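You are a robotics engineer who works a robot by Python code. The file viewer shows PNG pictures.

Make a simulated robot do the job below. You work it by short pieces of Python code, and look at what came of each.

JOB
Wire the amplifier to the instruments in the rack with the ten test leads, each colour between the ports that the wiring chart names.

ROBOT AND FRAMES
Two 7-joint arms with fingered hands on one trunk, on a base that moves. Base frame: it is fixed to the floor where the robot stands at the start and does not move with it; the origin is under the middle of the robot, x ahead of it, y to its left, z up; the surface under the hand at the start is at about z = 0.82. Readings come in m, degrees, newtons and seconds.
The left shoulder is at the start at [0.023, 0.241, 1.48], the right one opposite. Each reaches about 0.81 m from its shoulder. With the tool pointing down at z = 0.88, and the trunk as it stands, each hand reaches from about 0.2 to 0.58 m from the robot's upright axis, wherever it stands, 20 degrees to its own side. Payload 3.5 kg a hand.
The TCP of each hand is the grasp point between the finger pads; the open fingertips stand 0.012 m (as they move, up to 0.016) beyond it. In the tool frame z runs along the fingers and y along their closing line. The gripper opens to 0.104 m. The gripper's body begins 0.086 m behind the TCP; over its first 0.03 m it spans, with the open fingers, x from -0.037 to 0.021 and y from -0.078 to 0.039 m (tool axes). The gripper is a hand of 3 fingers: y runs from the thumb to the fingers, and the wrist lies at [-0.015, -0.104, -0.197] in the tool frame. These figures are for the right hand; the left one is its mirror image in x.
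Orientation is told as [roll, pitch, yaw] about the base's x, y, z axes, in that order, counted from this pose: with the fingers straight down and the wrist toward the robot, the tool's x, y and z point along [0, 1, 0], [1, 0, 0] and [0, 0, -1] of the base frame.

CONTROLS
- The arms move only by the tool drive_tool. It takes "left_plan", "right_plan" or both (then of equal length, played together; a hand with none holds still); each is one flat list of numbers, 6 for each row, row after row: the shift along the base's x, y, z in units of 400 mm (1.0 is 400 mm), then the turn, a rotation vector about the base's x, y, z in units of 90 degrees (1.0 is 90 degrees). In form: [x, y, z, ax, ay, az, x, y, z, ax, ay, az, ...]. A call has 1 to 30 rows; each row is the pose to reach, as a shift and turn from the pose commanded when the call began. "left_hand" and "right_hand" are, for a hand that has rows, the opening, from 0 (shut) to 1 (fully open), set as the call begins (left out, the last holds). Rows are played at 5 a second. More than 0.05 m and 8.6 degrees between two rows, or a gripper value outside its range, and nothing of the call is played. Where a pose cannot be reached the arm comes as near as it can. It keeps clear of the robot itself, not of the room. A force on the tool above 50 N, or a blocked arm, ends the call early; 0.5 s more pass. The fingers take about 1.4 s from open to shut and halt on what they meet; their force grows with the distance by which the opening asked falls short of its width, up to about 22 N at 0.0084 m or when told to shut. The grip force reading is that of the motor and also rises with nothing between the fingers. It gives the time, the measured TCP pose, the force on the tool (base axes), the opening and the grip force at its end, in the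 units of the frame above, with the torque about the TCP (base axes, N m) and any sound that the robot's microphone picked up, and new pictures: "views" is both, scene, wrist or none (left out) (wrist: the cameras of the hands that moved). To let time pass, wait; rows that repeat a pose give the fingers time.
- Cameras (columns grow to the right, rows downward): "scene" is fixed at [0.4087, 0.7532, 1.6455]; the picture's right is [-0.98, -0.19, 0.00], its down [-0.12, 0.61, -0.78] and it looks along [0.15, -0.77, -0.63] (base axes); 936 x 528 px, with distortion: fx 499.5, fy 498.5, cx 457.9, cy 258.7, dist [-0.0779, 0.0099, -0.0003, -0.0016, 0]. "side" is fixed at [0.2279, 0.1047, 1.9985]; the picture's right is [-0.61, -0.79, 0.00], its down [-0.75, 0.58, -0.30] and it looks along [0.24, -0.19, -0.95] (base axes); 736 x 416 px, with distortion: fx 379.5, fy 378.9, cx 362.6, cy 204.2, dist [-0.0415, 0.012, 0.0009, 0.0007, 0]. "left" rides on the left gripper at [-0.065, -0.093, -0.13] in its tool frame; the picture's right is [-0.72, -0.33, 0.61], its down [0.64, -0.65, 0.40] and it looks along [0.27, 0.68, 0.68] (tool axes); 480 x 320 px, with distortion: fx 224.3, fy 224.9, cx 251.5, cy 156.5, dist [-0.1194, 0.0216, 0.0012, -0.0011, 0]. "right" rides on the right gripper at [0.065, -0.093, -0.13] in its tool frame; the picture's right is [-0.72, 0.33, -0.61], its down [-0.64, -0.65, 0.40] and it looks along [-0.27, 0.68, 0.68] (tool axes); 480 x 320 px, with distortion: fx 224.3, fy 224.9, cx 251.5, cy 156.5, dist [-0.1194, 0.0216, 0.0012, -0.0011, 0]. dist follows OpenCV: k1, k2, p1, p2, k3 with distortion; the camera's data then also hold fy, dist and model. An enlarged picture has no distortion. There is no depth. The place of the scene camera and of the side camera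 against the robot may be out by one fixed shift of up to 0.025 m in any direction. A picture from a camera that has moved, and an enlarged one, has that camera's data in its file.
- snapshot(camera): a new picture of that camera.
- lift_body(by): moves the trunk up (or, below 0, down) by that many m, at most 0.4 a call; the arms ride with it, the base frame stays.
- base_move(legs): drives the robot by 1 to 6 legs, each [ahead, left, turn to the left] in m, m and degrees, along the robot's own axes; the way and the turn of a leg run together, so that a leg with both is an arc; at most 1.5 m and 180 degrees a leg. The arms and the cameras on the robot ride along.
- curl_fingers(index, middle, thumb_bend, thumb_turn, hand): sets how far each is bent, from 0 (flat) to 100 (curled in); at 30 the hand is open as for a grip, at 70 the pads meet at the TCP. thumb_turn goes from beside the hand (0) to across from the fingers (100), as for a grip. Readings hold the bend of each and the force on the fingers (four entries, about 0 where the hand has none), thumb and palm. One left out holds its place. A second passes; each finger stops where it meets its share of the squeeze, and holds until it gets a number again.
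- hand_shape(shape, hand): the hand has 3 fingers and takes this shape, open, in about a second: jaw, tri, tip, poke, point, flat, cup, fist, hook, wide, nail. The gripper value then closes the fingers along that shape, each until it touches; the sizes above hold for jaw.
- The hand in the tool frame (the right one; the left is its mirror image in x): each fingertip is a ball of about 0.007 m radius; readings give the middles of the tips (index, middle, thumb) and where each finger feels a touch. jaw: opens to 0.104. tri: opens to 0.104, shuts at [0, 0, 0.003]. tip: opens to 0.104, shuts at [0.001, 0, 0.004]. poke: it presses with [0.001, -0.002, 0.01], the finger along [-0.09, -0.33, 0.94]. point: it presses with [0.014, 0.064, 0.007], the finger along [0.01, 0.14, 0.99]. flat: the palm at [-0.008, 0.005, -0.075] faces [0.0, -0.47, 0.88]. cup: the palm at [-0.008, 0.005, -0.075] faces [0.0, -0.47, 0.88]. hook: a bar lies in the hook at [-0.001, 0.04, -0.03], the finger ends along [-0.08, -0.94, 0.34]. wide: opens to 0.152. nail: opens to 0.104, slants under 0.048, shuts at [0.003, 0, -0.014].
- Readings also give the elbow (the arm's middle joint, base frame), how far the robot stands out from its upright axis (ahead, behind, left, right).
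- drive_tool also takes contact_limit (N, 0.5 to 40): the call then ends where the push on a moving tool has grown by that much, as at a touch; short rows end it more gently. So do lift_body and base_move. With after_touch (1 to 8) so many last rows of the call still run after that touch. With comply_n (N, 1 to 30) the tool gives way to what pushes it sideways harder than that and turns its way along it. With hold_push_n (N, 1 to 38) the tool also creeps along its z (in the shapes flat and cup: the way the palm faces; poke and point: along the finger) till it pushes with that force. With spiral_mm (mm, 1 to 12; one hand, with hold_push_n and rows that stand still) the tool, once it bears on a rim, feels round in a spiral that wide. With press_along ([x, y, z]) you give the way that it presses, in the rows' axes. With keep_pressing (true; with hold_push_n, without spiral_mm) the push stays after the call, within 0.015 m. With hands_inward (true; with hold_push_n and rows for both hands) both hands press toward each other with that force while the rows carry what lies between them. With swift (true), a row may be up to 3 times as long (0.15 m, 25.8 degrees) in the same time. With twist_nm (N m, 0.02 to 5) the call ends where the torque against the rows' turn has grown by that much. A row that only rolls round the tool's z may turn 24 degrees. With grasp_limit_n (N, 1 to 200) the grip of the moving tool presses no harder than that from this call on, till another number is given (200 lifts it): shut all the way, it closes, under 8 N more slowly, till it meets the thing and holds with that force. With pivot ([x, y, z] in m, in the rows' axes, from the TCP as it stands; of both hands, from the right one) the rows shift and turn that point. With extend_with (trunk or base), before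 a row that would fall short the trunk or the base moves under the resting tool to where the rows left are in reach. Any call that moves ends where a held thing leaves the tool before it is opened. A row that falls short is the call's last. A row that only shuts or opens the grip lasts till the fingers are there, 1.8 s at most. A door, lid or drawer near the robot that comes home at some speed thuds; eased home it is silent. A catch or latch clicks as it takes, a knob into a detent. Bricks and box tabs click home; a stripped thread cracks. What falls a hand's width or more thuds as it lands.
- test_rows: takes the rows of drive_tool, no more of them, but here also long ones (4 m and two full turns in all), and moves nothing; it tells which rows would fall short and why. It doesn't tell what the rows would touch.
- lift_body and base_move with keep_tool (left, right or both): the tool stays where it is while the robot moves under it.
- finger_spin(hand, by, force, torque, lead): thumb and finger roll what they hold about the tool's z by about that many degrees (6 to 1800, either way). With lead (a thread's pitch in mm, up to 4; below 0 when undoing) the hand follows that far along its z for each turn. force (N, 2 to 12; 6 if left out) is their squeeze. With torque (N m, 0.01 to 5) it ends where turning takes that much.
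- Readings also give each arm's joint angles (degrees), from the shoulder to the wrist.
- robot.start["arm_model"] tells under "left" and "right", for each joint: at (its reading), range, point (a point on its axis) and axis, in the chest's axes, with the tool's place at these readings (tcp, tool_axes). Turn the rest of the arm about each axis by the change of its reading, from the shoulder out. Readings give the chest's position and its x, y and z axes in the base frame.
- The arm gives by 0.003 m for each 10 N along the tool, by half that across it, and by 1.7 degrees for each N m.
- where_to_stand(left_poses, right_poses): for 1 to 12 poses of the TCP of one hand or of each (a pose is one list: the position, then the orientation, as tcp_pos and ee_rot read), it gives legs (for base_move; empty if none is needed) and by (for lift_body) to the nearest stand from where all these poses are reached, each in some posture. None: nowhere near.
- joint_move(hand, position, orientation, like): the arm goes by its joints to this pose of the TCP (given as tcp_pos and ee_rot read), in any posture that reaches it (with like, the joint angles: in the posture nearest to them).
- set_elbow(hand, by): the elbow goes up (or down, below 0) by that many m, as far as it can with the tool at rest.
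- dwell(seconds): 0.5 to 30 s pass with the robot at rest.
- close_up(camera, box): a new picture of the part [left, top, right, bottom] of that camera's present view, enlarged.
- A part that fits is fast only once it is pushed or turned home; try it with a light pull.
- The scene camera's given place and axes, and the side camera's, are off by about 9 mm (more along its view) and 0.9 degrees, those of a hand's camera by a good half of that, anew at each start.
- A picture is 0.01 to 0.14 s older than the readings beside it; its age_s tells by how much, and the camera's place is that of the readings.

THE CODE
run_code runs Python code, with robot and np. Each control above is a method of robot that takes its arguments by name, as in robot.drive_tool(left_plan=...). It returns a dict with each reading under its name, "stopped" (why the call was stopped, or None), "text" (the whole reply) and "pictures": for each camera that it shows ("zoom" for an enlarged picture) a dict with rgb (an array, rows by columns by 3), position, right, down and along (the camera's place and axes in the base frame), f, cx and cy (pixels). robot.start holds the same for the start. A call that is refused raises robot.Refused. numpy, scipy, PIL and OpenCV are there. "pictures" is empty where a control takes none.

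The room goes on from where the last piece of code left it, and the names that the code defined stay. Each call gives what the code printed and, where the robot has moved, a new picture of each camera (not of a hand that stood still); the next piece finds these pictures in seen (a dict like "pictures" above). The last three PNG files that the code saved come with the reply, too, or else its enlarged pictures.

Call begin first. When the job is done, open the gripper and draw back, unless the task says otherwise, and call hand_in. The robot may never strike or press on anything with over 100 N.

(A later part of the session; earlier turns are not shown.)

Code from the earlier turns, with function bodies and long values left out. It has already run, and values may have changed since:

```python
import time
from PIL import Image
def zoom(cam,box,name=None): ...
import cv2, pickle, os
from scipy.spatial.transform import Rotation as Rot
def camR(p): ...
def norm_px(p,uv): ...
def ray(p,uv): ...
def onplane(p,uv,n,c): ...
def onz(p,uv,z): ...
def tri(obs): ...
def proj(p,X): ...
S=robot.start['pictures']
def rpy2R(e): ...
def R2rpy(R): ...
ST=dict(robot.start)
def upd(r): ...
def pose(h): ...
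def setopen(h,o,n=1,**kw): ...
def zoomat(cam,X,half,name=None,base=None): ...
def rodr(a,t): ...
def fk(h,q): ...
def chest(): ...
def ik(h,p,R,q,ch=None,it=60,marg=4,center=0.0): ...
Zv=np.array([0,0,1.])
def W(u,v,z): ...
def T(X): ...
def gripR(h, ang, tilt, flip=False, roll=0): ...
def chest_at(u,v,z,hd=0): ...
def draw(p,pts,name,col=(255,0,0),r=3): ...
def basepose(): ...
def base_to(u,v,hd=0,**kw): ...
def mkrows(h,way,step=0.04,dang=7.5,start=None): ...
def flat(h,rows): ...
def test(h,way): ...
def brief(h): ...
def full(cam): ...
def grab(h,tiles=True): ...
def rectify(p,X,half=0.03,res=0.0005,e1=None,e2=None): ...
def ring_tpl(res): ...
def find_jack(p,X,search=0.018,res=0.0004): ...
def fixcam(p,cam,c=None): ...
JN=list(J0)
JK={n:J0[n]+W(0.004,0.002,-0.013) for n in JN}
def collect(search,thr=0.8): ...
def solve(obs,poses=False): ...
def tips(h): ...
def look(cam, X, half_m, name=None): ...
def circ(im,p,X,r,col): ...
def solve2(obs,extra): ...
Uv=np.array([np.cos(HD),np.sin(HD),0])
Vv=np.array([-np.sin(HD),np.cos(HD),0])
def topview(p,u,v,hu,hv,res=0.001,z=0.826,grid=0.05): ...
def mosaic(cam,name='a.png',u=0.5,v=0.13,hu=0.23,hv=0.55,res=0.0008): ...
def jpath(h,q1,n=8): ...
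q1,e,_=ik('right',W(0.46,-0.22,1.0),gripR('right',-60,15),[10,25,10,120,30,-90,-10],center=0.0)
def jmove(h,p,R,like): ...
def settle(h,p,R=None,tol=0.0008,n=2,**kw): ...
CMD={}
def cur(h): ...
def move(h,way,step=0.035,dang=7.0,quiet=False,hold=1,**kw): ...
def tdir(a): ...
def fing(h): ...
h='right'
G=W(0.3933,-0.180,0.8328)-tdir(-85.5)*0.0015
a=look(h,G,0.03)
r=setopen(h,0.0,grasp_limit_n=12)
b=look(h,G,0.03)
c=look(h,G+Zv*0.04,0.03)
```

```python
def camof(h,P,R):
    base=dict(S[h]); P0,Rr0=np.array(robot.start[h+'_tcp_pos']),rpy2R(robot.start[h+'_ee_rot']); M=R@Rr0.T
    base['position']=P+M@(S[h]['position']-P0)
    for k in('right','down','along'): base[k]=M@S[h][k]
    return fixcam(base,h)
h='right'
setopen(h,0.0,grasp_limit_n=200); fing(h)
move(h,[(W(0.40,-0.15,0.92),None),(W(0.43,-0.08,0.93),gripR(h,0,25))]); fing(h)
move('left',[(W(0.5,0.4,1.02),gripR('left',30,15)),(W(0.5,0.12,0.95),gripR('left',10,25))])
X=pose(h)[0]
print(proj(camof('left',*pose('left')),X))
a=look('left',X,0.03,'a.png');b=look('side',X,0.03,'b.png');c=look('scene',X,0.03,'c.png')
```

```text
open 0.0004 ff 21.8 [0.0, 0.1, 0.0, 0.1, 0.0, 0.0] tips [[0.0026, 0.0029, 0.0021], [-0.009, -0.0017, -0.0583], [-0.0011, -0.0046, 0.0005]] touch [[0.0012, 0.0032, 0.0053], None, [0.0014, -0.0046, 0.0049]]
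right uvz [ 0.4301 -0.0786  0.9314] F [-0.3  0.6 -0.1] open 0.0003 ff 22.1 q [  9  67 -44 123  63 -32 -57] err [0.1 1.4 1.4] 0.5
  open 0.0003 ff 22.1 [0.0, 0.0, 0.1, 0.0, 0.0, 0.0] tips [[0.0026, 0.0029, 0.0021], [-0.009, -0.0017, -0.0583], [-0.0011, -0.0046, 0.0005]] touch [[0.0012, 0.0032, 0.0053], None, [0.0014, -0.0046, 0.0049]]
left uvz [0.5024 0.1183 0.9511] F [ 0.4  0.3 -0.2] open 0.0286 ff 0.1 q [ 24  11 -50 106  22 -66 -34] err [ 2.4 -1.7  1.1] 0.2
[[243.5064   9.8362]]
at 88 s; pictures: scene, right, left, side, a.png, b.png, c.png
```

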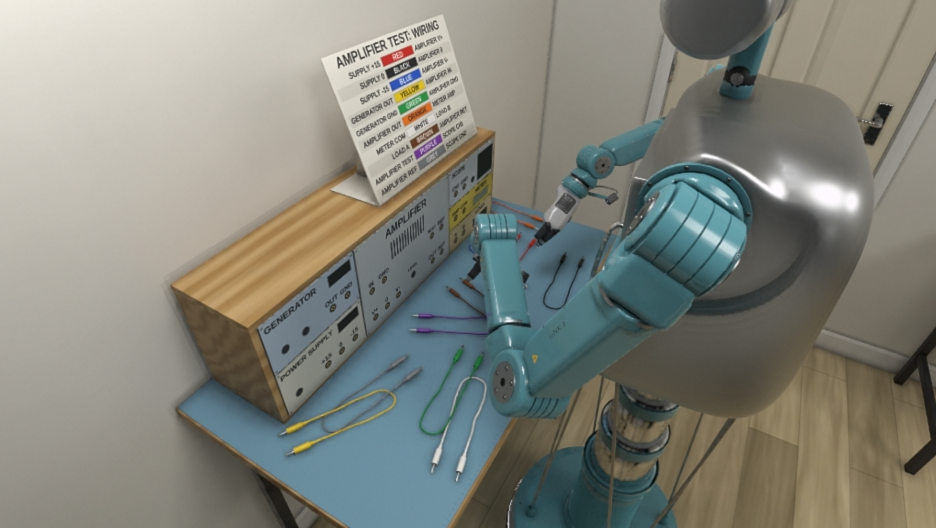

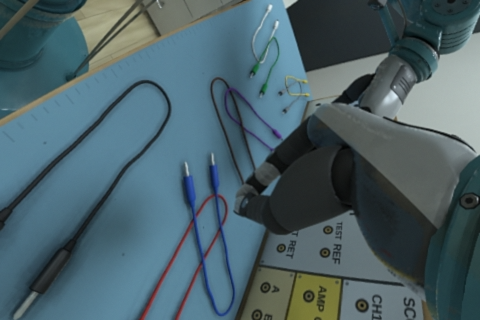

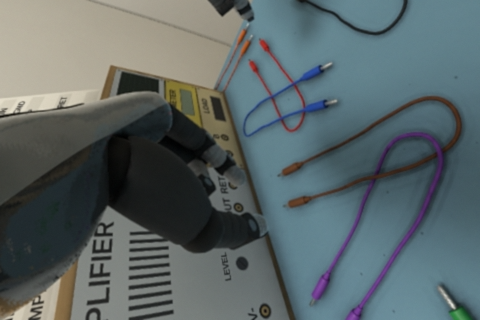

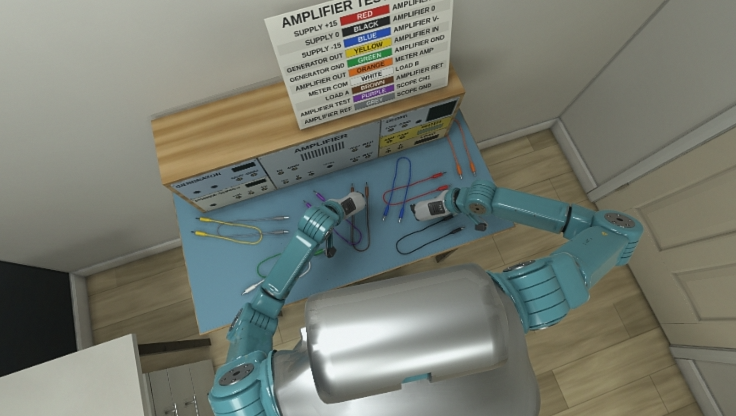

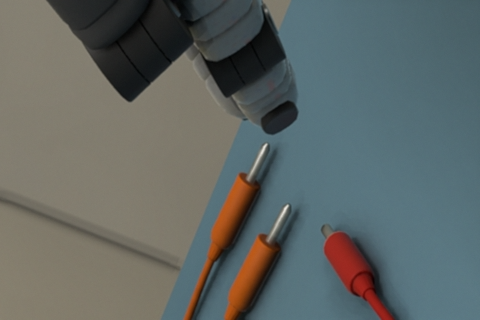

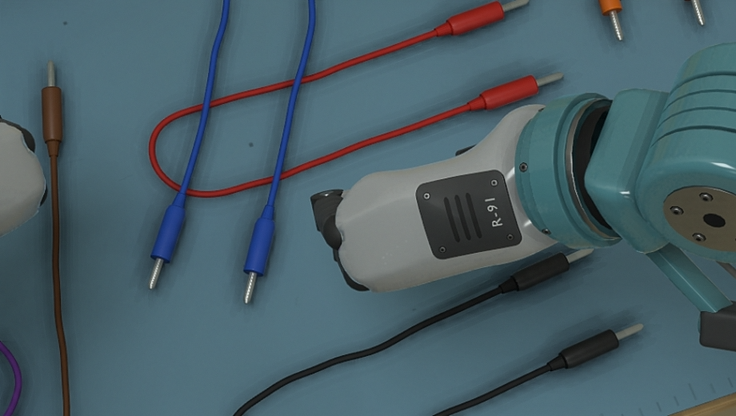

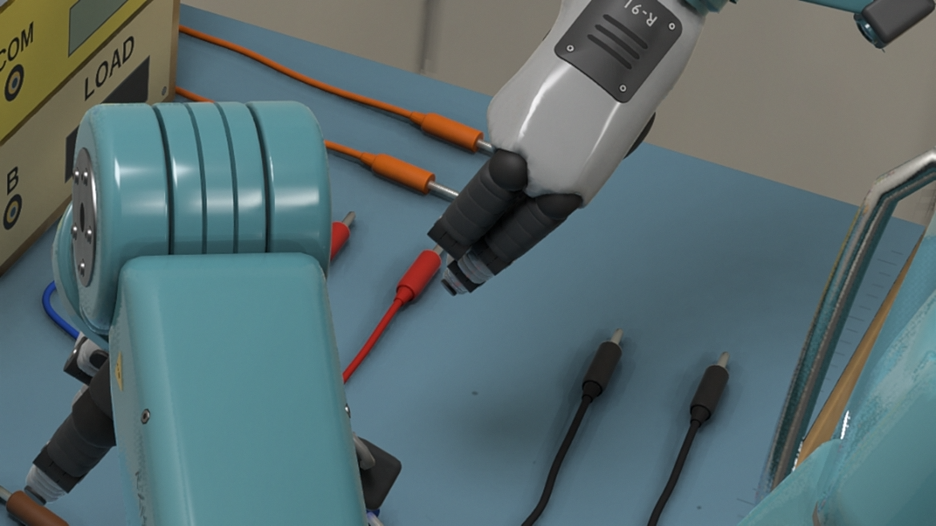

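```python
from scipy.optimize import minimize
from scipy import ndimage as ndi
# plug model: origin at barrel front centre, d toward the pin tip
PL=dict(rb=0.0053,lb=0.029,rp=0.002,lp=0.017,lr=0.010,rr0=0.004,rr1=0.0028)
def plug_edges(p,O,d,PLm=None,skip=None):
    m=PLm or PL; w=O-p['position']; w/=np.linalg.norm(w); n=np.cross(d,w); n/=np.linalg.norm(n); b=np.cross(n,d)
    if b@w<0: b=-b   # b points away from the camera
    P=[];Tn=[];wt=[]
    def add(X,t,k=1.): P.append(X);Tn.append(t);wt.append(k)
    cs=d@w
    s0=0.002+(m['rb']*abs(cs)/np.sqrt(1-cs*cs) if cs>0 else 0)
    for sg in(-1,1):
        for s in np.linspace(min(s0,m['lp']-0.004),m['lp']-m['rp']-0.001,7): add(O+s*d+sg*m['rp']*n,d)
        for s in np.linspace(-0.001,-m['lb']+0.001,14):
            if skip and skip[0]<s<skip[1]: continue
            add(O+s*d+sg*m['rb']*n,d)
        for f in(0.3,0.55,0.8): add(O-(m['lb']+f*m['lr'])*d+sg*(m['rr0']+(m['rr1']-m['rr0'])*f)*n,d,0.7)
    e=d-w*cs; e/=np.linalg.norm(e)
    for a in np.radians([-50,-25,0,25,50]): add(O+(m['lp']-m['rp'])*d+m['rp']*(np.cos(a)*e+np.sin(a)*n),-np.sin(a)*e+np.cos(a)*n,1.5)
    for a in np.radians([-65,-50,-35,35,50,65]):
        add(O+m['rb']*(-np.cos(a)*b+np.sin(a)*n),np.sin(a)*b+np.cos(a)*n)
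        if cs<0: add(O+m['rb']*(np.cos(a)*b+np.sin(a)*n),-np.sin(a)*b+np.cos(a)*n)
    for a in np.radians([-65,-50,50,65]): add(O-m['lb']*d+m['rb']*(-np.cos(a)*b+np.sin(a)*n),np.sin(a)*b+np.cos(a)*n,0.7)
    P=np.array(P);uv=proj(p,P); t=proj(p,P+np.array(Tn)*1e-4)-uv; t/=np.linalg.norm(t,axis=1)[:,None]+1e-12
    return uv,np.c_[-t[:,1],t[:,0]],np.array(wt)
def grads(p,X,sig_m):
    key=('g',round(sig_m,5))
    if key not in p:
        sc=p['f']/((X-p['position'])@p['along']); sg=max(0.8,sig_m*sc)
        im=cv2.GaussianBlur(np.sqrt(p['rgb'].astype(np.float32)/255),(0,0),sg); gy,gx=np.gradient(im,axis=(0,1)); p[key]=np.dstack([gx*sg,gy*sg]).astype(np.float32)
    return p[key]
def samp(g,uv):
    H,Wd=g.shape[:2]; x=uv[:,0];y=uv[:,1]; ok=(x>0)&(x<Wd-1.01)&(y>0)&(y<H-1.01); x=np.where(ok,x,0);y=np.where(ok,y,0)
    i=x.astype(int);j=y.astype(int);a=(x-i)[:,None];b=(y-j)[:,None]
    return (g[j,i]*(1-a)*(1-b)+g[j,i+1]*a*(1-b)+g[j+1,i]*(1-a)*b+g[j+1,i+1]*a*b)*ok[:,None]
def escore(views,O,d,sig,PLm=None,skip=None):
    s=0
    for p in views:
        uv,n,wt=plug_edges(p,O,d,PLm,skip); g=samp(grads(p,O,sig),uv)
        gn=np.linalg.norm(g[:,:3]*n[:,:1]+g[:,3:]*n[:,1:],axis=1); gt=np.linalg.norm(g[:,:3]*n[:,1:]-g[:,3:]*n[:,:1],axis=1)
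        v=np.maximum(gn-gt,0); s+=(wt*v/(v+0.05)).sum()/wt.sum()
    return s/len(views)
def overlay(p,O,d,size=320,half=0.04,PLm=None,extra=()):
    c=proj(p,O-0.008*d)[0]; sc=p['f']/((O-p['position'])@p['along']); k=size/(2*half*sc)
    M=np.array([[k,0,size/2-k*c[0]],[0,k,size/2-k*c[1]]]); im=cv2.warpAffine(p['rgb'],M,(size,size),flags=cv2.INTER_CUBIC)
    im=(255*(im/255.)**0.75).astype(np.uint8)
    for uv in plug_edges(p,O,d,PLm)[0]:
        q=M@np.r_[uv,1]; cv2.circle(im,(int(q[0]*8),int(q[1]*8)),7,(255,0,255),-1,cv2.LINE_AA,3)
    for X in extra:
        q=M@np.r_[proj(p,X)[0],1]; cv2.drawMarker(im,(int(round(q[0])),int(round(q[1]))),(0,255,0),cv2.MARKER_CROSS,9,1)
    return im
ZP=0.8252
def fit_table(views,u,v,ang,rng=0.006,arng=12,freez=False,n=250):
    # u,v: barrel centre
    def od(x): d=tdir(ang+x[2]*2); return W(u+x[0]*1e-3,v+x[1]*1e-3,ZP+(x[3]*1e-3 if len(x)>3 else 0))+d*PL['lb']/2,d
    rs=np.random.RandomState(0); c=[np.zeros(3)]+list(rs.uniform(-1,1,(n,3))*[rng*1e3,rng*1e3,arng/2])
    c=sorted(c,key=lambda x:-escore(views,*od(x),0.001))[:5]; best=None
    for x in c:
        for sig in(0.001,0.0004):
            if freez and sig<0.001: x=np.r_[x,0]
            s=minimize(lambda x:-escore(views,*od(x),sig),x,method='Nelder-Mead',options=dict(initial_simplex=np.vstack([x,x+np.eye(len(x))*sig*1e3]),xatol=0.03,fatol=1e-3,maxfev=150)); x=s.x
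        if best is None or s.fun<best.fun: best=s
    O,d=od(best.x); return O,d,-best.fun
def angof(d): t=T(d); return np.degrees(np.arctan2(t[1],t[0])),np.degrees(np.arcsin(t[2]))
setopen('right',0.24,grasp_limit_n=10)
t0=time.time()
move('left',[(W(0.55,0.2,0.93),gripR('left',15,25))])
move('right',[(W(0.54,-0.03,0.9),gripR('right',-15,25))])
vs=[look(c,W(0.56,0.038,ZP),0.035) for c in('right','left','side','scene')]
ims=[];ims2=[]
for p in vs:
    O,d,s=fit_table([p],0.56,0.038,-15); print(p['cam'],T(O),angof(d),s); ims.append(overlay(p,O,d,400,0.035))
Image.fromarray(np.hstack(ims)).save('a.png'); print(time.time()-t0)
```

```text
left uvz [0.5514 0.2007 0.932 ] F [ 0.  -0.4  0.1] open 0.0286 ff 0.1 q [ 25  20 -44 101  31 -59 -39] err [1.4 0.7 2. ] 0.2
right uvz [ 0.5391 -0.0301  0.9041] F [-0.5  0.2  0. ] open 0.0246 ff 0.0 q [ 21  42 -44 104  46 -45 -43] err [-0.9 -0.1  4.1] 0.2
right [0.5718 0.0326 0.8252] (np.float64(-16.430547520219303), np.float64(0.0)) 0.44641249385422266
left [0.5726 0.0362 0.8252] (np.float64(-18.115747626100912), np.float64(0.0)) 0.4867031588433897
side [0.5731 0.0331 0.8252] (np.float64(-17.03004157326593), np.float64(0.0)) 0.45108664791789044
scene [0.5699 0.0372 0.8252] (np.float64(-24.519279374115463), np.float64(0.0)) 0.006555627080091201
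11.714401006698608
at 92 s; pictures: scene, right, left, side, a.png
```

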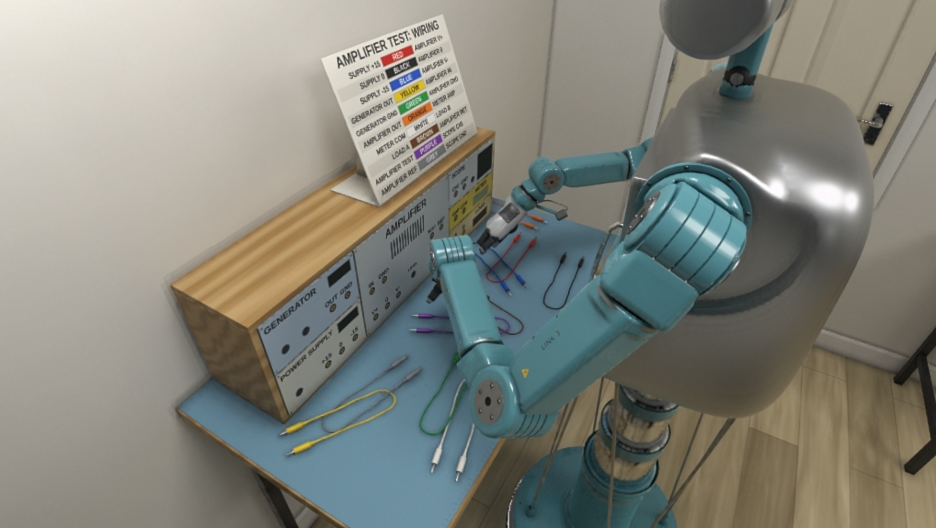

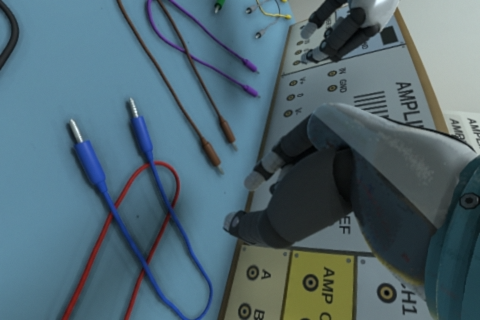

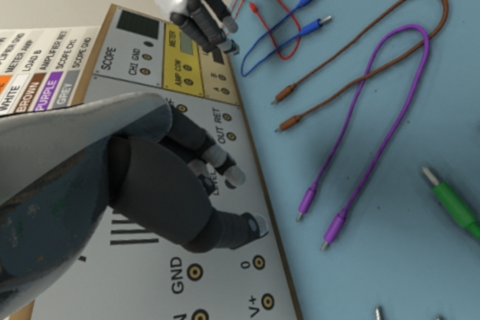

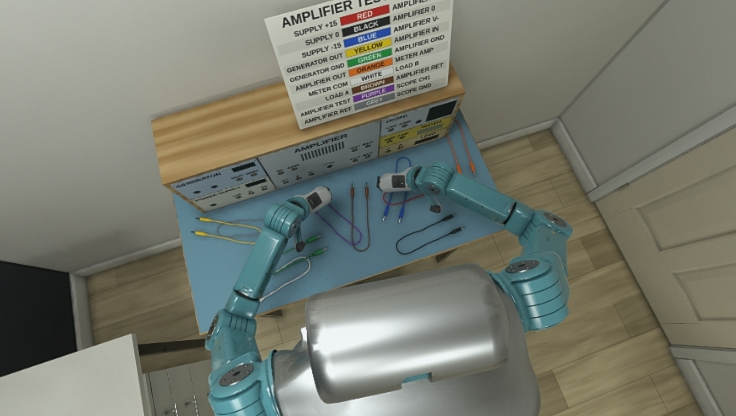

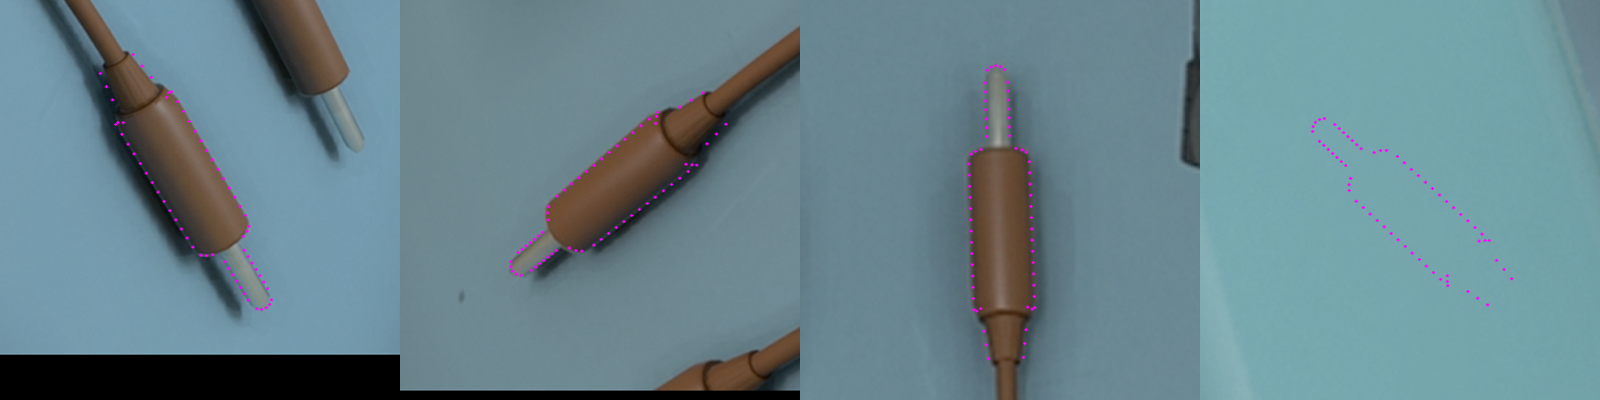

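```python
# refine plug sizes
keys=['rb','lb','rp','lp','lr','rr0','rr1']
acc=[]
for p in vs[:3]:
    O,d,s=fit_table([p],0.56,0.038,-15); a0=angof(d)[0]
    def f(x):
        m=dict(PL); 
        for k,y in zip(['rb','lb','rp','lp','rr0','rr1'],x[3:]): m[k]=PL[k]+y*1e-3
        return -escore([p],O+W(x[0],x[1],0)*1e-3,tdir(a0+x[2]),0.0003,m)
    s=minimize(f,np.zeros(9),method='Nelder-Mead',options=dict(initial_simplex=np.vstack([np.zeros(9),np.eye(9)*0.5]),maxfev=700)); print((s.x[3:]+[PL[k]*1e3 for k in['rb','lb','rp','lp','rr0','rr1']]).round(1),s.fun)
GB=0.018; TILT=25; FG=10
def grip_pose(h,O,d,tilt=None,gb=None,flip=False):
    tilt=TILT if tilt is None else tilt; a=angof(d)[0]; R=gripR(h,a,tilt,flip)
    c=O-tdir(a)*(GB if gb is None else gb); P=c-R@np.array([0,0,0.0037]); P[2]=0.8195+0.0084+0.0045*np.cos(np.radians(tilt))
    return P,R
def pick(h,O,d,tilt=None,gb=None,flip=False,lift=0.03,force=None):
    P,R=grip_pose(h,O,d,tilt,gb,flip)
    move(h,[(P+Zv*0.025,R),(P+Zv*0.005,None)],quiet=True,hold=2,step=0.02)
    e=P+Zv*0.005-pose(h)[0]; e[2]=0
    move(h,[(P+e*0.7-Zv*0.003,None)],step=0.002,contact_limit=2.0,quiet=True)
    print('down at',(T(pose(h)[0]-P)*1000).round(1),ST[h+'_finger forces'])
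    setopen(h,0.0,grasp_limit_n=force or FG); fing(h)
    if lift: move(h,[(cur(h)[0]+Zv*lift,None)],step=0.008,quiet=True); fing(h)
def held(h): return min(ST[h+'_finger forces'][0],ST[h+'_finger forces'][4])>2
h='right'
print(test(h,[(JK['A']-Uv*0.1+Zv*0.02,gripR(h,0,25)),(JK['A']-Uv*0.018,gripR(h,0,25))]))
O,d,s=fit_table(vs[:1],0.56,0.038,-15); O=O+Vv*0.0008
pick(h,O,d)
if held(h):
    move(h,[(W(0.57,0.0,0.88),gripR(h,0,25)),(JK['A']-Uv*0.06+Zv*0.007,None)]); fing(h)
```

```text
[ 5.4 29.1  1.4 17.7  3.   2.9] -0.47031657902406465
[ 5.4 29.6  1.9 17.5  4.1  2.9] -0.48109525613890325
[ 5.3 29.9  1.4 17.   3.7  2.4] -0.4710450898075114
every row is in reach
right fingertips at the last pose, as now bent (base frame): [[0.589, -0.259, 0.853], [0.568, -0.277, 0.903], [0.576, -0.296, 0.853]]
down at [ 1.1 -0.6 -0.1] [0.1, 0.0, 0.0, 0.1, 0.6, 0.1]
  open 0.0027 ff 1.9 [2.7, 0.1, 0.0, 0.0, 1.1, 0.0] tips [[0.0001, 0.0112, 0.0051], [-0.0096, -0.0037, -0.0483], [-0.0002, -0.0115, 0.0029]] touch [[0.0032, 0.0097, 0.011], None, [0.0012, -0.0054, 0.0065]]
  open 0.0047 ff 4.5 [3.7, 0.1, 0.1, 0.0, 4.2, 0.0] tips [[0.0018, 0.0087, 0.0042], [-0.0078, -0.004, -0.0544], [0.0, -0.0096, 0.0025]] touch [[0.0023, 0.0038, 0.0062], None, [0.0005, -0.0048, 0.0054]]
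right uvz [ 0.5994 -0.0693  0.8619] F [-0.6 -0.9  1.1] open 0.0047 ff 4.4 q [ 34  38 -50  74  86 -43 -94] err [1.4 0.2 0.3] 0.4
  open 0.0047 ff 4.4 [4.0, 0.1, 0.1, 0.0, 4.0, 0.0] tips [[0.0018, 0.0087, 0.0042], [-0.0077, -0.0027, -0.0556], [0.0, -0.0096, 0.0025]] touch [[0.0021, 0.0037, 0.0052], None, [0.0004, -0.0054, 0.0048]]
at 99 s; pictures: scene, right, side
```

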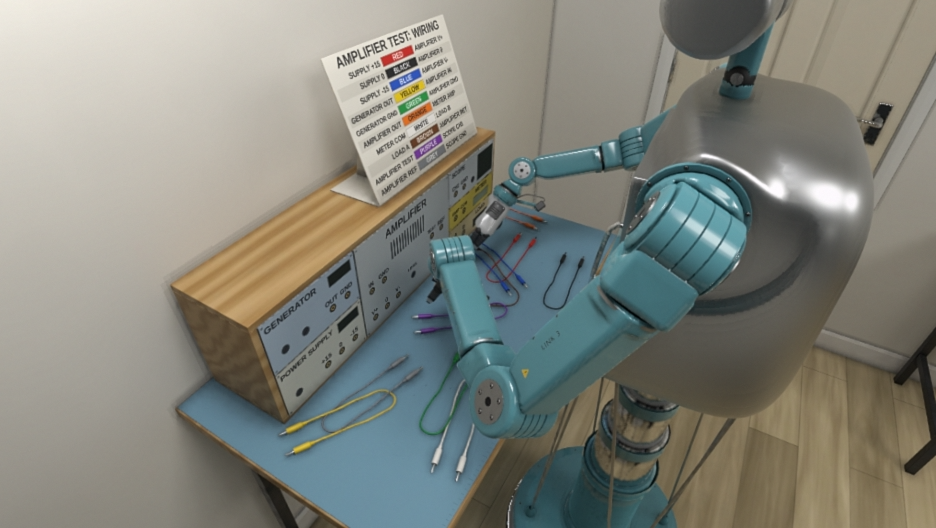

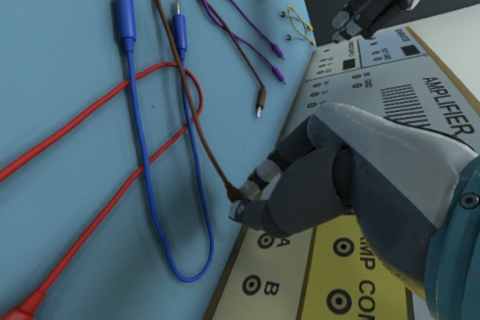

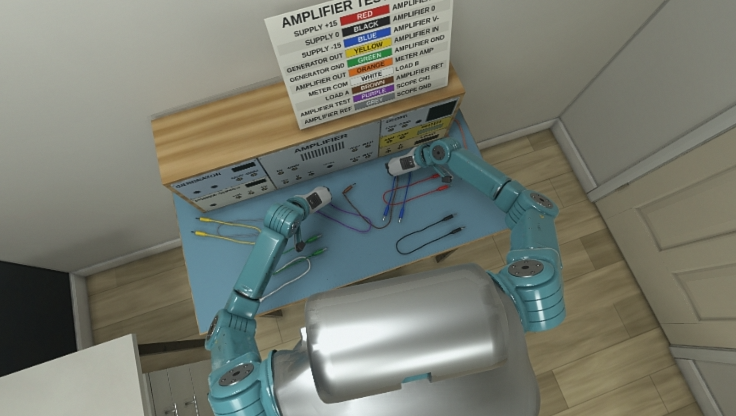

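```python
PL.update(rb=0.0054,lb=0.030,lp=0.017,rp=0.0019,rr0=0.0038,rr1=0.0025)
def nominal(h,tilt=None,gb=None,flip=False):
    R=gripR(h,0,TILT if tilt is None else tilt,flip); d=R.T@Uv; c=np.array([0,0,0.0037])+R.T@(-Zv*0.003)
    return c+d*(GB if gb is None else gb),d
def fit_hand(h,views,Ot,dt,rng=0.003,arng=10,n=300,prior=1.0,skip=(-0.026,-0.009)):
    # views: list of (camera, (P,R) of the holding hand)
    e1=np.array([0,1.,0]);e1-=dt*(e1@dt);e1/=np.linalg.norm(e1);e2=np.cross(dt,e1); c0=Ot-dt*GB
    def od(x):
        d=dt+e1*np.radians(x[3]*2)+e2*np.radians(x[4]*2); d/=np.linalg.norm(d)
        return c0+(e1*x[1]+e2*x[2])*1e-3+d*(GB+x[0]*1e-3),d
    def cost(x,sig):
        O,d=od(x); return -np.mean([escore([p],P+R@O,R@d,sig,skip=skip) for p,(P,R) in views])+prior*1e-3*(x[1]**2*2+0.1*x[2]**2+0.05*x[3]**2)
    rs=np.random.RandomState(0); c=[np.zeros(5)]+list(rs.uniform(-1,1,(n,5))*[rng*1e3,rng*4e2,rng*1e3,arng/4,arng/2])
    c=sorted(c,key=lambda x:cost(x,0.001))[:4]; best=None
    for x in c:
        for sig in(0.001,0.0004):
            s=minimize(cost,x,args=(sig,),method='Nelder-Mead',options=dict(initial_simplex=np.vstack([x,x+np.eye(5)*sig*1e3]),xatol=0.03,fatol=5e-4,maxfev=220)); x=s.x
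        if best is None or s.fun<best.fun: best=s
    O,d=od(best.x); return O,d,-best.fun,best.x
move('left',[(W(0.59,0.08,0.89),gripR('left',10,25))])
h='right'; Ot,dt=nominal(h); P,R=pose(h); X=P+R@Ot
vs=[look(c,X-Uv*0.008,0.035) for c in('left','right','scene','side')]
O,d,s,x=fit_hand(h,[(p,(P,R)) for p in vs[:2]],Ot,dt); print(s,x,T(P+R@O),angof(R@d))
Image.fromarray(np.hstack([overlay(p,P+R@O,R@d,400,0.035) for p in vs])).save('a.png')
```

```text
left uvz [0.5917 0.0801 0.8935] F [-0.6  0.2  0.4] open 0.0286 ff 0.0 q [ 36   0 -51  69  30 -49 -45] err [1.7 0.1 3.5] 0.4
0.30723211588437394 [ 0.7116 -0.4919 -3.8498 -0.9603 -0.1347] [ 0.6192 -0.0701  0.8514] (np.float64(-1.88509303067619), np.float64(0.02388794389268392))
at 101 s; pictures: scene, left, side, a.png
```

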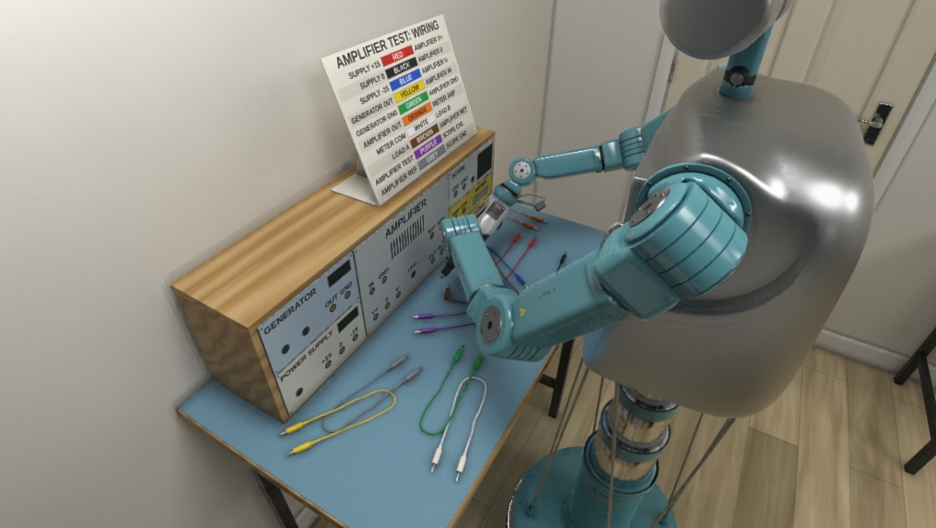

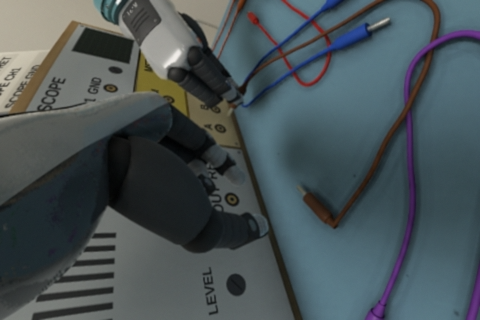

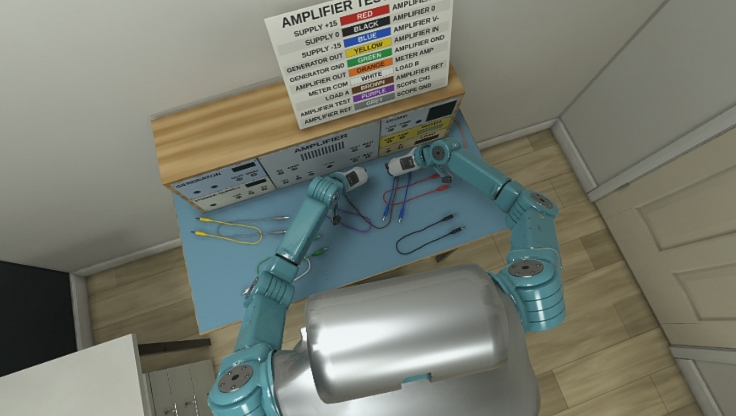

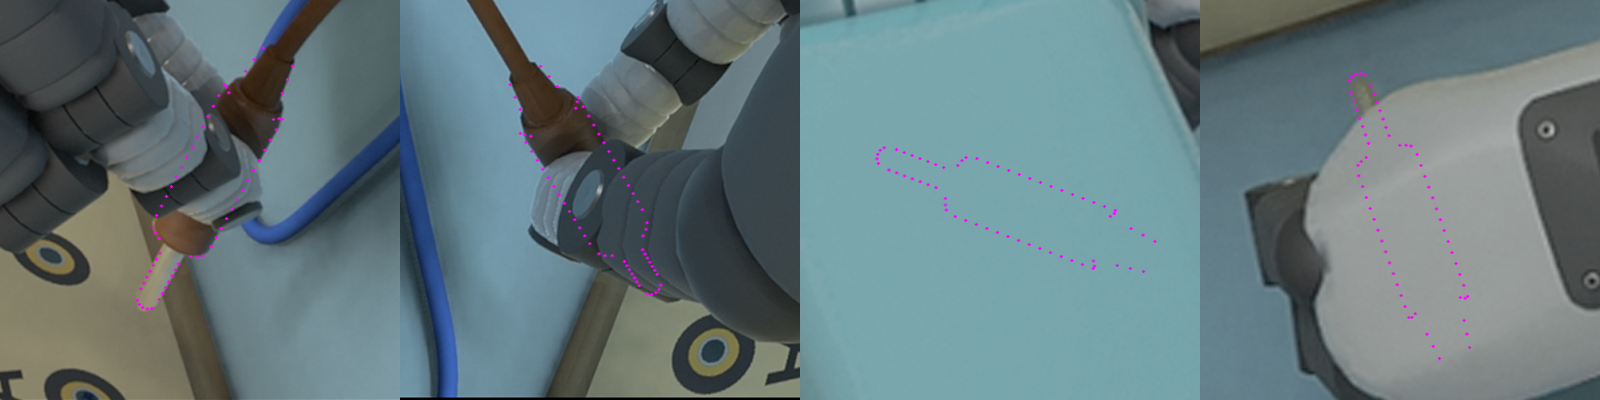

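```python
def lock(p,near,maxn=3,thr=0.8,maxd=0.1):
    # turn the camera slightly so that the ports near 'near' fall where they are seen
    ds=[]
    for n in sorted(JN,key=lambda n:np.linalg.norm(JK[n]-near))[:6]:
        if np.linalg.norm(JK[n]-near)>maxd: continue
        f=find_jack(p,JK[n],0.004)
        if f and f[0]>thr:
            a=ray(p,f[1])[1]; b=JK[n]-p['position']; b/=np.linalg.norm(b); ds.append((np.cross(a,b),n,(T(f[2]-JK[n])[1:]*1000).round(1)))
        if len(ds)>=maxn: break
    if not ds: return p,[]
    Rc=Rot.from_rotvec(np.mean([d[0] for d in ds],0)).as_matrix(); q=dict(p)
    for k in('right','down','along'): q[k]=Rc@p[k]
    return q,[(d[1],d[2].tolist()) for d in ds]
INH={}
INH['right']=(O,d)
def plug_now(h):
    P,R=pose(h); O,d=INH[h]; return P+R@O,R@d
def aim(h,jack,gap,rot=True,**kw):
    # put the pin tip 'gap' before the port, plug along the port's axis (as a change of the commanded pose)
    P,R=pose(h); Pc,Rc=cur(h); Ow,dw=plug_now(h); tip=Ow+dw*PL['lp']
    M=Rot.from_rotvec(np.cross(dw,Uv)).as_matrix() if rot else np.eye(3)
    Pn=JK[jack]-Uv*gap+M@(P-tip)
    return move(h,[(Pc+Pn-P,M@Rc)],**kw)
def inspect(h,cams,jack=None,name='a.png',show=None,rng=0.002,arng=6,size=380):
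    P,R=pose(h); Ow,dw=plug_now(h); vs={}
    for c in dict.fromkeys(list(cams)+list(show or [])):
        p=look(c,Ow,0.04)
        if jack and c!=h:
            p,info=lock(p,JK[jack]); print(' lock',c,info)
        vs[c]=p
    O,d,s,x=fit_hand(h,[(vs[c],(P,R)) for c in cams],*INH[h],rng=rng,arng=arng,n=150); INH[h]=(O,d); Ow,dw=plug_now(h)
    msg='score %.2f dx %s yaw/pitch %s'%(s,x.round(1),np.round(angof(dw),1))
    if jack: msg+=' tip-port uvz mm %s'%(T(Ow+dw*PL['lp']-JK[jack])*1000).round(1)
    print(msg)
    Image.fromarray(np.hstack([overlay(p,Ow+0*dw,dw,size,0.035,extra=[JK[jack]] if jack else []) for p in vs.values()])).save(name)
    return vs
aim('right','A',0.003,step=0.006,contact_limit=3,hold=2)
vs=inspect('right',['left','right','side'],'A')
```

```text
right uvz [ 0.6171 -0.0688  0.8657] F [ 0.1 -0.5  0.1] open 0.0047 ff 4.6 q [ 37  35 -49  67  88 -46 -99] err [0.2 0.7 0.9] 0.4
 lock left [('A', [2.1, 0.0])]
 lock side [('A', [-0.0, -0.2]), ('B', [0.1, -0.1]), ('AMP', [0.1, -0.1])]
score 0.23 dx [ 1.5 -0.6  0.3 -1.5 -0.1] yaw/pitch [-3.  -0.3] tip-port uvz mm [-2.2 -2.2  1.1]
at 102 s; pictures: scene, right, side, a.png
```

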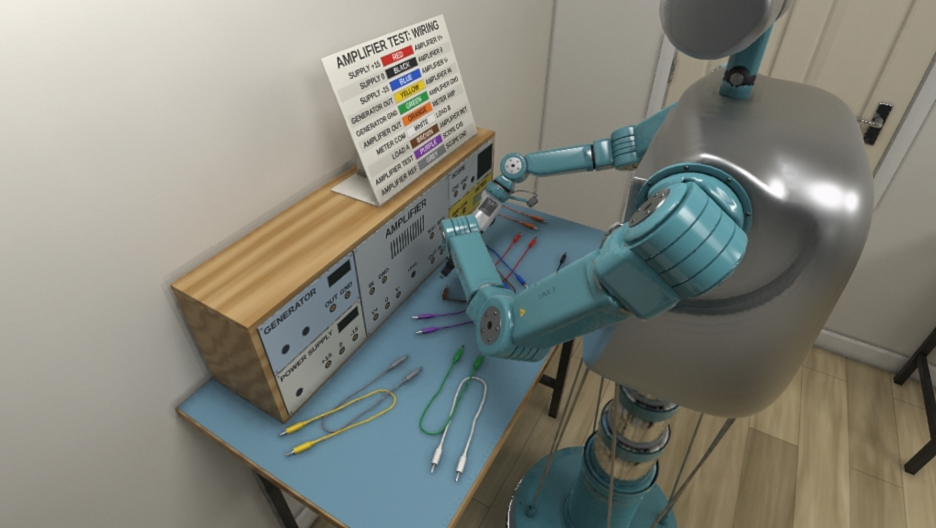

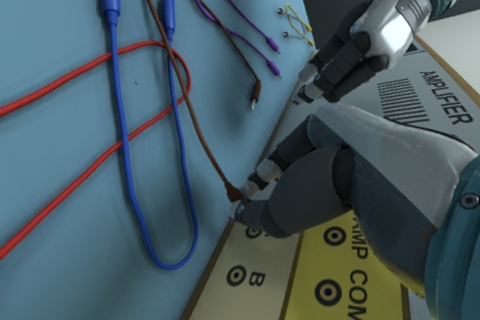

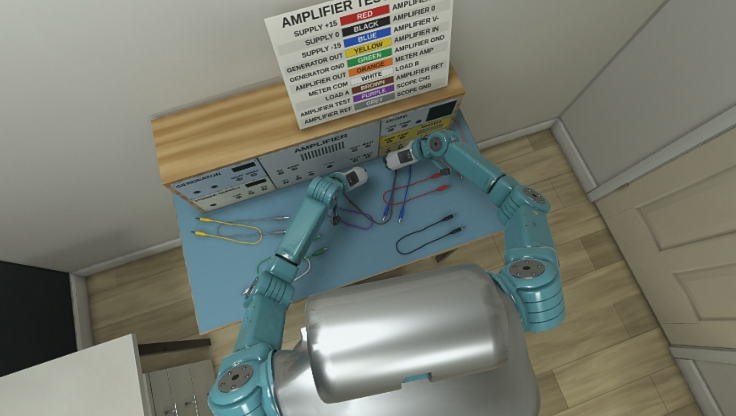

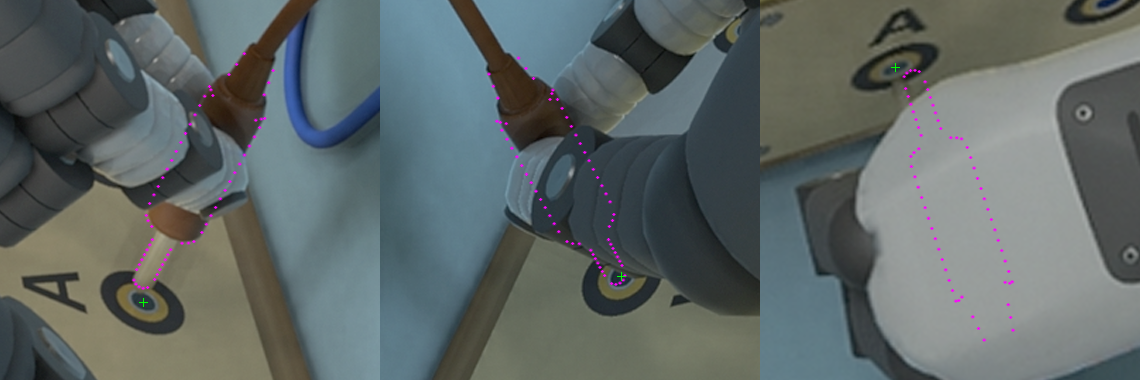

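```python
def crop(p,X,half=0.015,size=400,marks=()):
    c=proj(p,X)[0]; sc=p['f']/((X-p['position'])@p['along']); k=size/(2*half*sc)
    M=np.array([[k,0,size/2-k*c[0]],[0,k,size/2-k*c[1]]]); im=cv2.warpAffine(p['rgb'],M,(size,size),flags=cv2.INTER_CUBIC)
    im=(255*np.clip(im/np.percentile(im,99.5),0,1)**0.85).astype(np.uint8)
    for Y in marks:
        q=M@np.r_[proj(p,Y)[0],1]; cv2.circle(im,(int(q[0]*8),int(q[1]*8)),12,(0,255,0),-1,cv2.LINE_AA,3)
    return im
ax=lambda j:[JK[j]-Uv*s for s in(0,0.005,0.01,0.015,0.02)]
Image.fromarray(np.hstack([crop(vs[c],JK['A']-Uv*0.008,0.018,450,ax('A')) for c in('left','side')])).save('a.png')
```

```text
at 102 s; pictures: a.png
```

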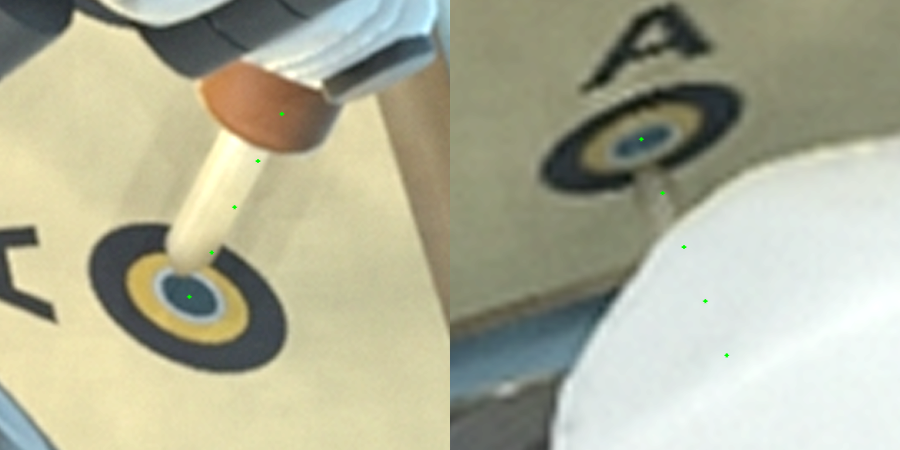

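```python
def uncrop(p,X,half,size,xy):
    c=proj(p,X)[0]; sc=p['f']/((X-p['position'])@p['along']); k=size/(2*half*sc); return c+(np.array(xy,float)-size/2)/k
Xc=JK['A']-Uv*0.008
X,e=tri([(vs['left'],uncrop(vs['left'],Xc,0.018,450,(193,247))),(vs['side'],uncrop(vs['side'],Xc,0.018,450,(202,190)))]); off=T(X-JK['A']); print(off*1000,e)
def rel(h,du=0,dv=0,dz=0,**kw): return move(h,[(cur(h)[0]+W(du,dv,dz),None)],**kw)
rel('right',0,-off[1],-off[2],hold=2)
r=rel('right',0.012,step=0.001,contact_limit=2.5); fing('right')
Xc=JK['A']-Uv*0.008
vs={c:lock(look(c,Xc,0.04),JK['A'])[0] for c in('left','side')}
Image.fromarray(np.hstack([crop(vs[c],Xc,0.018,450,ax('A')) for c in('left','side')])).save('a.png')
```

```text
[-5.6871  1.033   2.1779] [0.0002676857874688109, 0.00026768578746886977]
right uvz [ 0.6184 -0.0702  0.8636] F [-0.6 -0.  -0.3] open 0.0047 ff 4.8 q [ 37  35 -49  67  89 -46 -99] err [1.5 0.3 0.9] 0.4
STOPPED stopped in row 13 (right hand): the force on the tool changed by as much as was asked; the commanded pose now lies on the row's line, as far along as the tool g
right uvz [ 0.6279 -0.0691  0.8636] F [-1.   1.   0.6] open 0.0046 ff 7.4 q [  38   34  -48   63   89  -47 -101] err [-1.   1.4  0.9] 0.4
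  open 0.0046 ff 7.4 [6.0, 0.1, 0.0, 0.0, 5.3, 0.0] tips [[0.001, 0.0081, 0.004], [-0.0077, -0.0021, -0.0577], [0.0006, -0.0098, 0.003]] touch [[0.0022, 0.0031, 0.0059], None, [0.0017, -0.0054, 0.0052]]
at 106 s; pictures: scene, right, side, a.png
```

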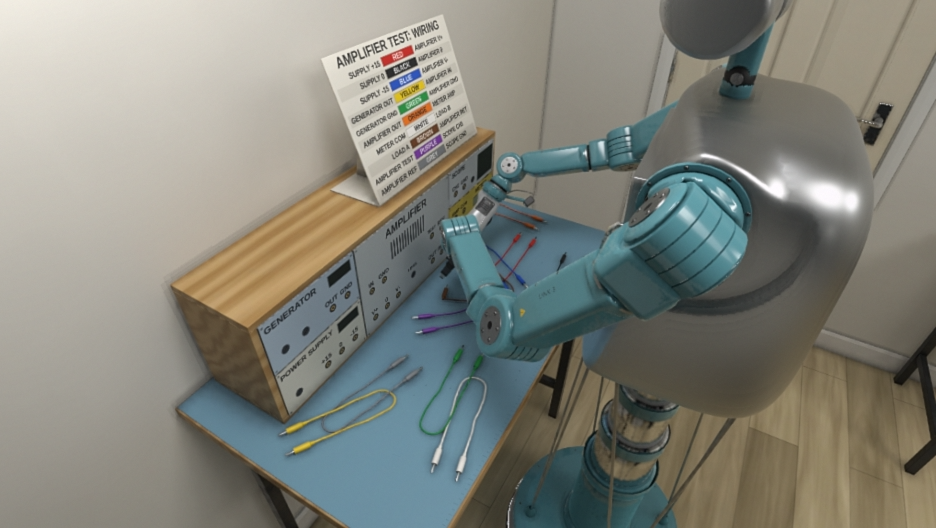

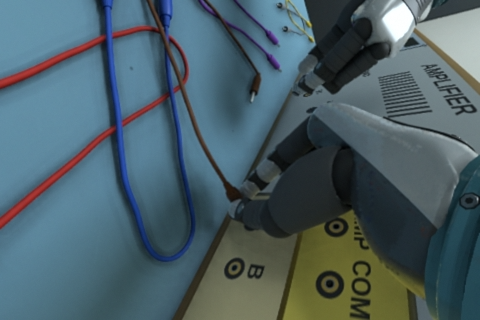

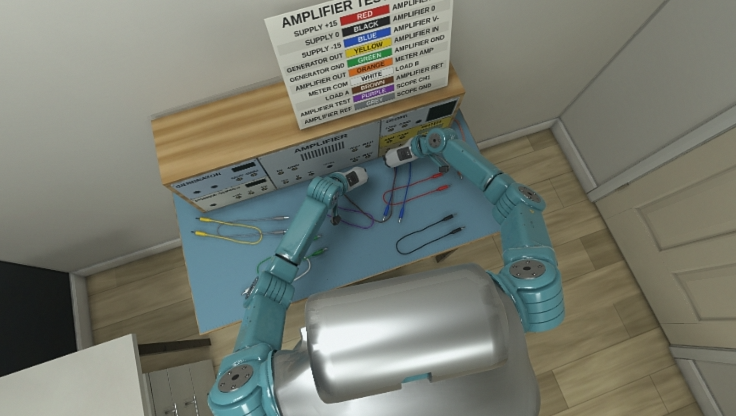

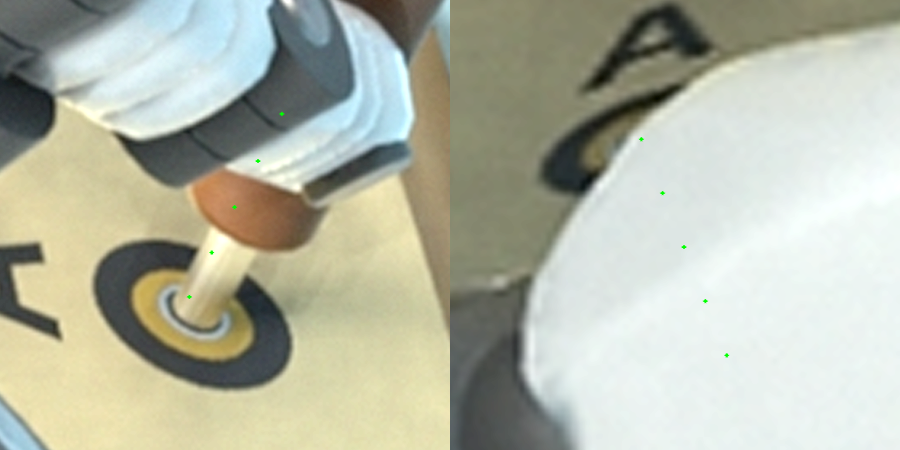

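```python
setopen('right',0.0,grasp_limit_n=12); fing('right')
ims=[]
for i in range(4):
    r=rel('right',0.0035,step=0.001,contact_limit=8); fing('right')
    p=lock(look('left',Xc,0.04),JK['A'])[0]; ims.append(crop(p,Xc-Uv*0.006,0.025,350))
    if r['stopped'] or T(ST['right_force'])[0]<-10: break
Image.fromarray(np.hstack(ims)).save('a.png'); print(r['text'][-300:])
```

```text
open 0.0045 ff 5.2 [4.6, 0.0, 0.1, 0.1, 4.1, 0.0] tips [[0.001, 0.0081, 0.004], [-0.0077, -0.0021, -0.0577], [0.0006, -0.0098, 0.003]] touch [[0.0021, 0.0042, 0.0058], None, [0.0017, -0.0053, 0.0056]]
right uvz [ 0.6283 -0.0689  0.8624] F [-3.2  0.6  1.7] open 0.0038 ff 12.6 q [  39   33  -48   62   90  -48 -102] err [-3.1  1.7 -0.3] 0.3
  open 0.0038 ff 12.6 [10.9, 0.0, 0.0, 0.0, 10.2, 0.0] tips [[0.0026, 0.0072, 0.004], [-0.0077, -0.0021, -0.0577], [0.0023, -0.0092, 0.0023]] touch [[0.0028, 0.004, 0.0045], None, [0.0021, -0.0049, 0.0062]]
right uvz [ 0.6309 -0.069   0.8623] F [-7.8 -0.5  1.2] open 0.0033 ff 12.0 q [  39   33  -48   61   90  -48 -102] err [-4.   1.6 -0.4] 0.2
  open 0.0033 ff 12.0 [11.5, 0.1, 0.0, 0.0, 11.1, 0.0] tips [[0.0027, 0.0076, 0.0041], [-0.0077, -0.0021, -0.0577], [0.0023, -0.0092, 0.0023]] touch [[0.0029, 0.0042, 0.0048], None, [0.0029, -0.0038, 0.0055]]
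right uvz [ 0.6349 -0.0696  0.8633] F [-7.3  1.8  2.2] open 0.0033 ff 12.5 q [  40   32  -48   60   90  -48 -103] err [-3.4  1.   0.6] 0.3
  open 0.0033 ff 12.5 [12.2, 0.0, 0.0, 0.0, 11.2, 0.0] tips [[0.0027, 0.0076, 0.0041], [-0.0077, -0.0021, -0.0577], [0.0023, -0.0092, 0.0023]] touch [[0.0033, 0.0039, 0.0046], None, [0.0025, -0.0037, 0.0053]]
right uvz [ 0.6358 -0.0691  0.8635] F [-11.8  -0.6   4.7] open 0.0033 ff 12.1 q [  40   31  -48   59   90  -49 -103] err [-6.1  1.5  0.8] 0.3
  open 0.0033 ff 12.1 [11.8, 0.1, 0.0, 0.0, 13.0, 0.1] tips [[0.0027, 0.0076, 0.0041], [-0.0077, -0.0021, -0.0577], [0.0024, -0.0089, 0.0028]] touch [[0.0026, 0.0042, 0.005], None, [0.003, -0.0035, 0.0055]]
out the tool's z of: [90.0, -110.0]
trunk travel left (down, up): [-0.434, 0.32]
robot x, y, heading: [0.1313, 0.1037, -18.2]
stands out: [0.553, 0.24, 0.305, 0.453]
chest position: [0.1449, 0.0975, 1.3406]
chest axes: [[0.9484, -0.3139, -0.0439], [0.3142, 0.9494, -0.0001], [0.0417, -0.0137, 0.999]]
at 112 s; pictures: scene, right, side, a.png
```

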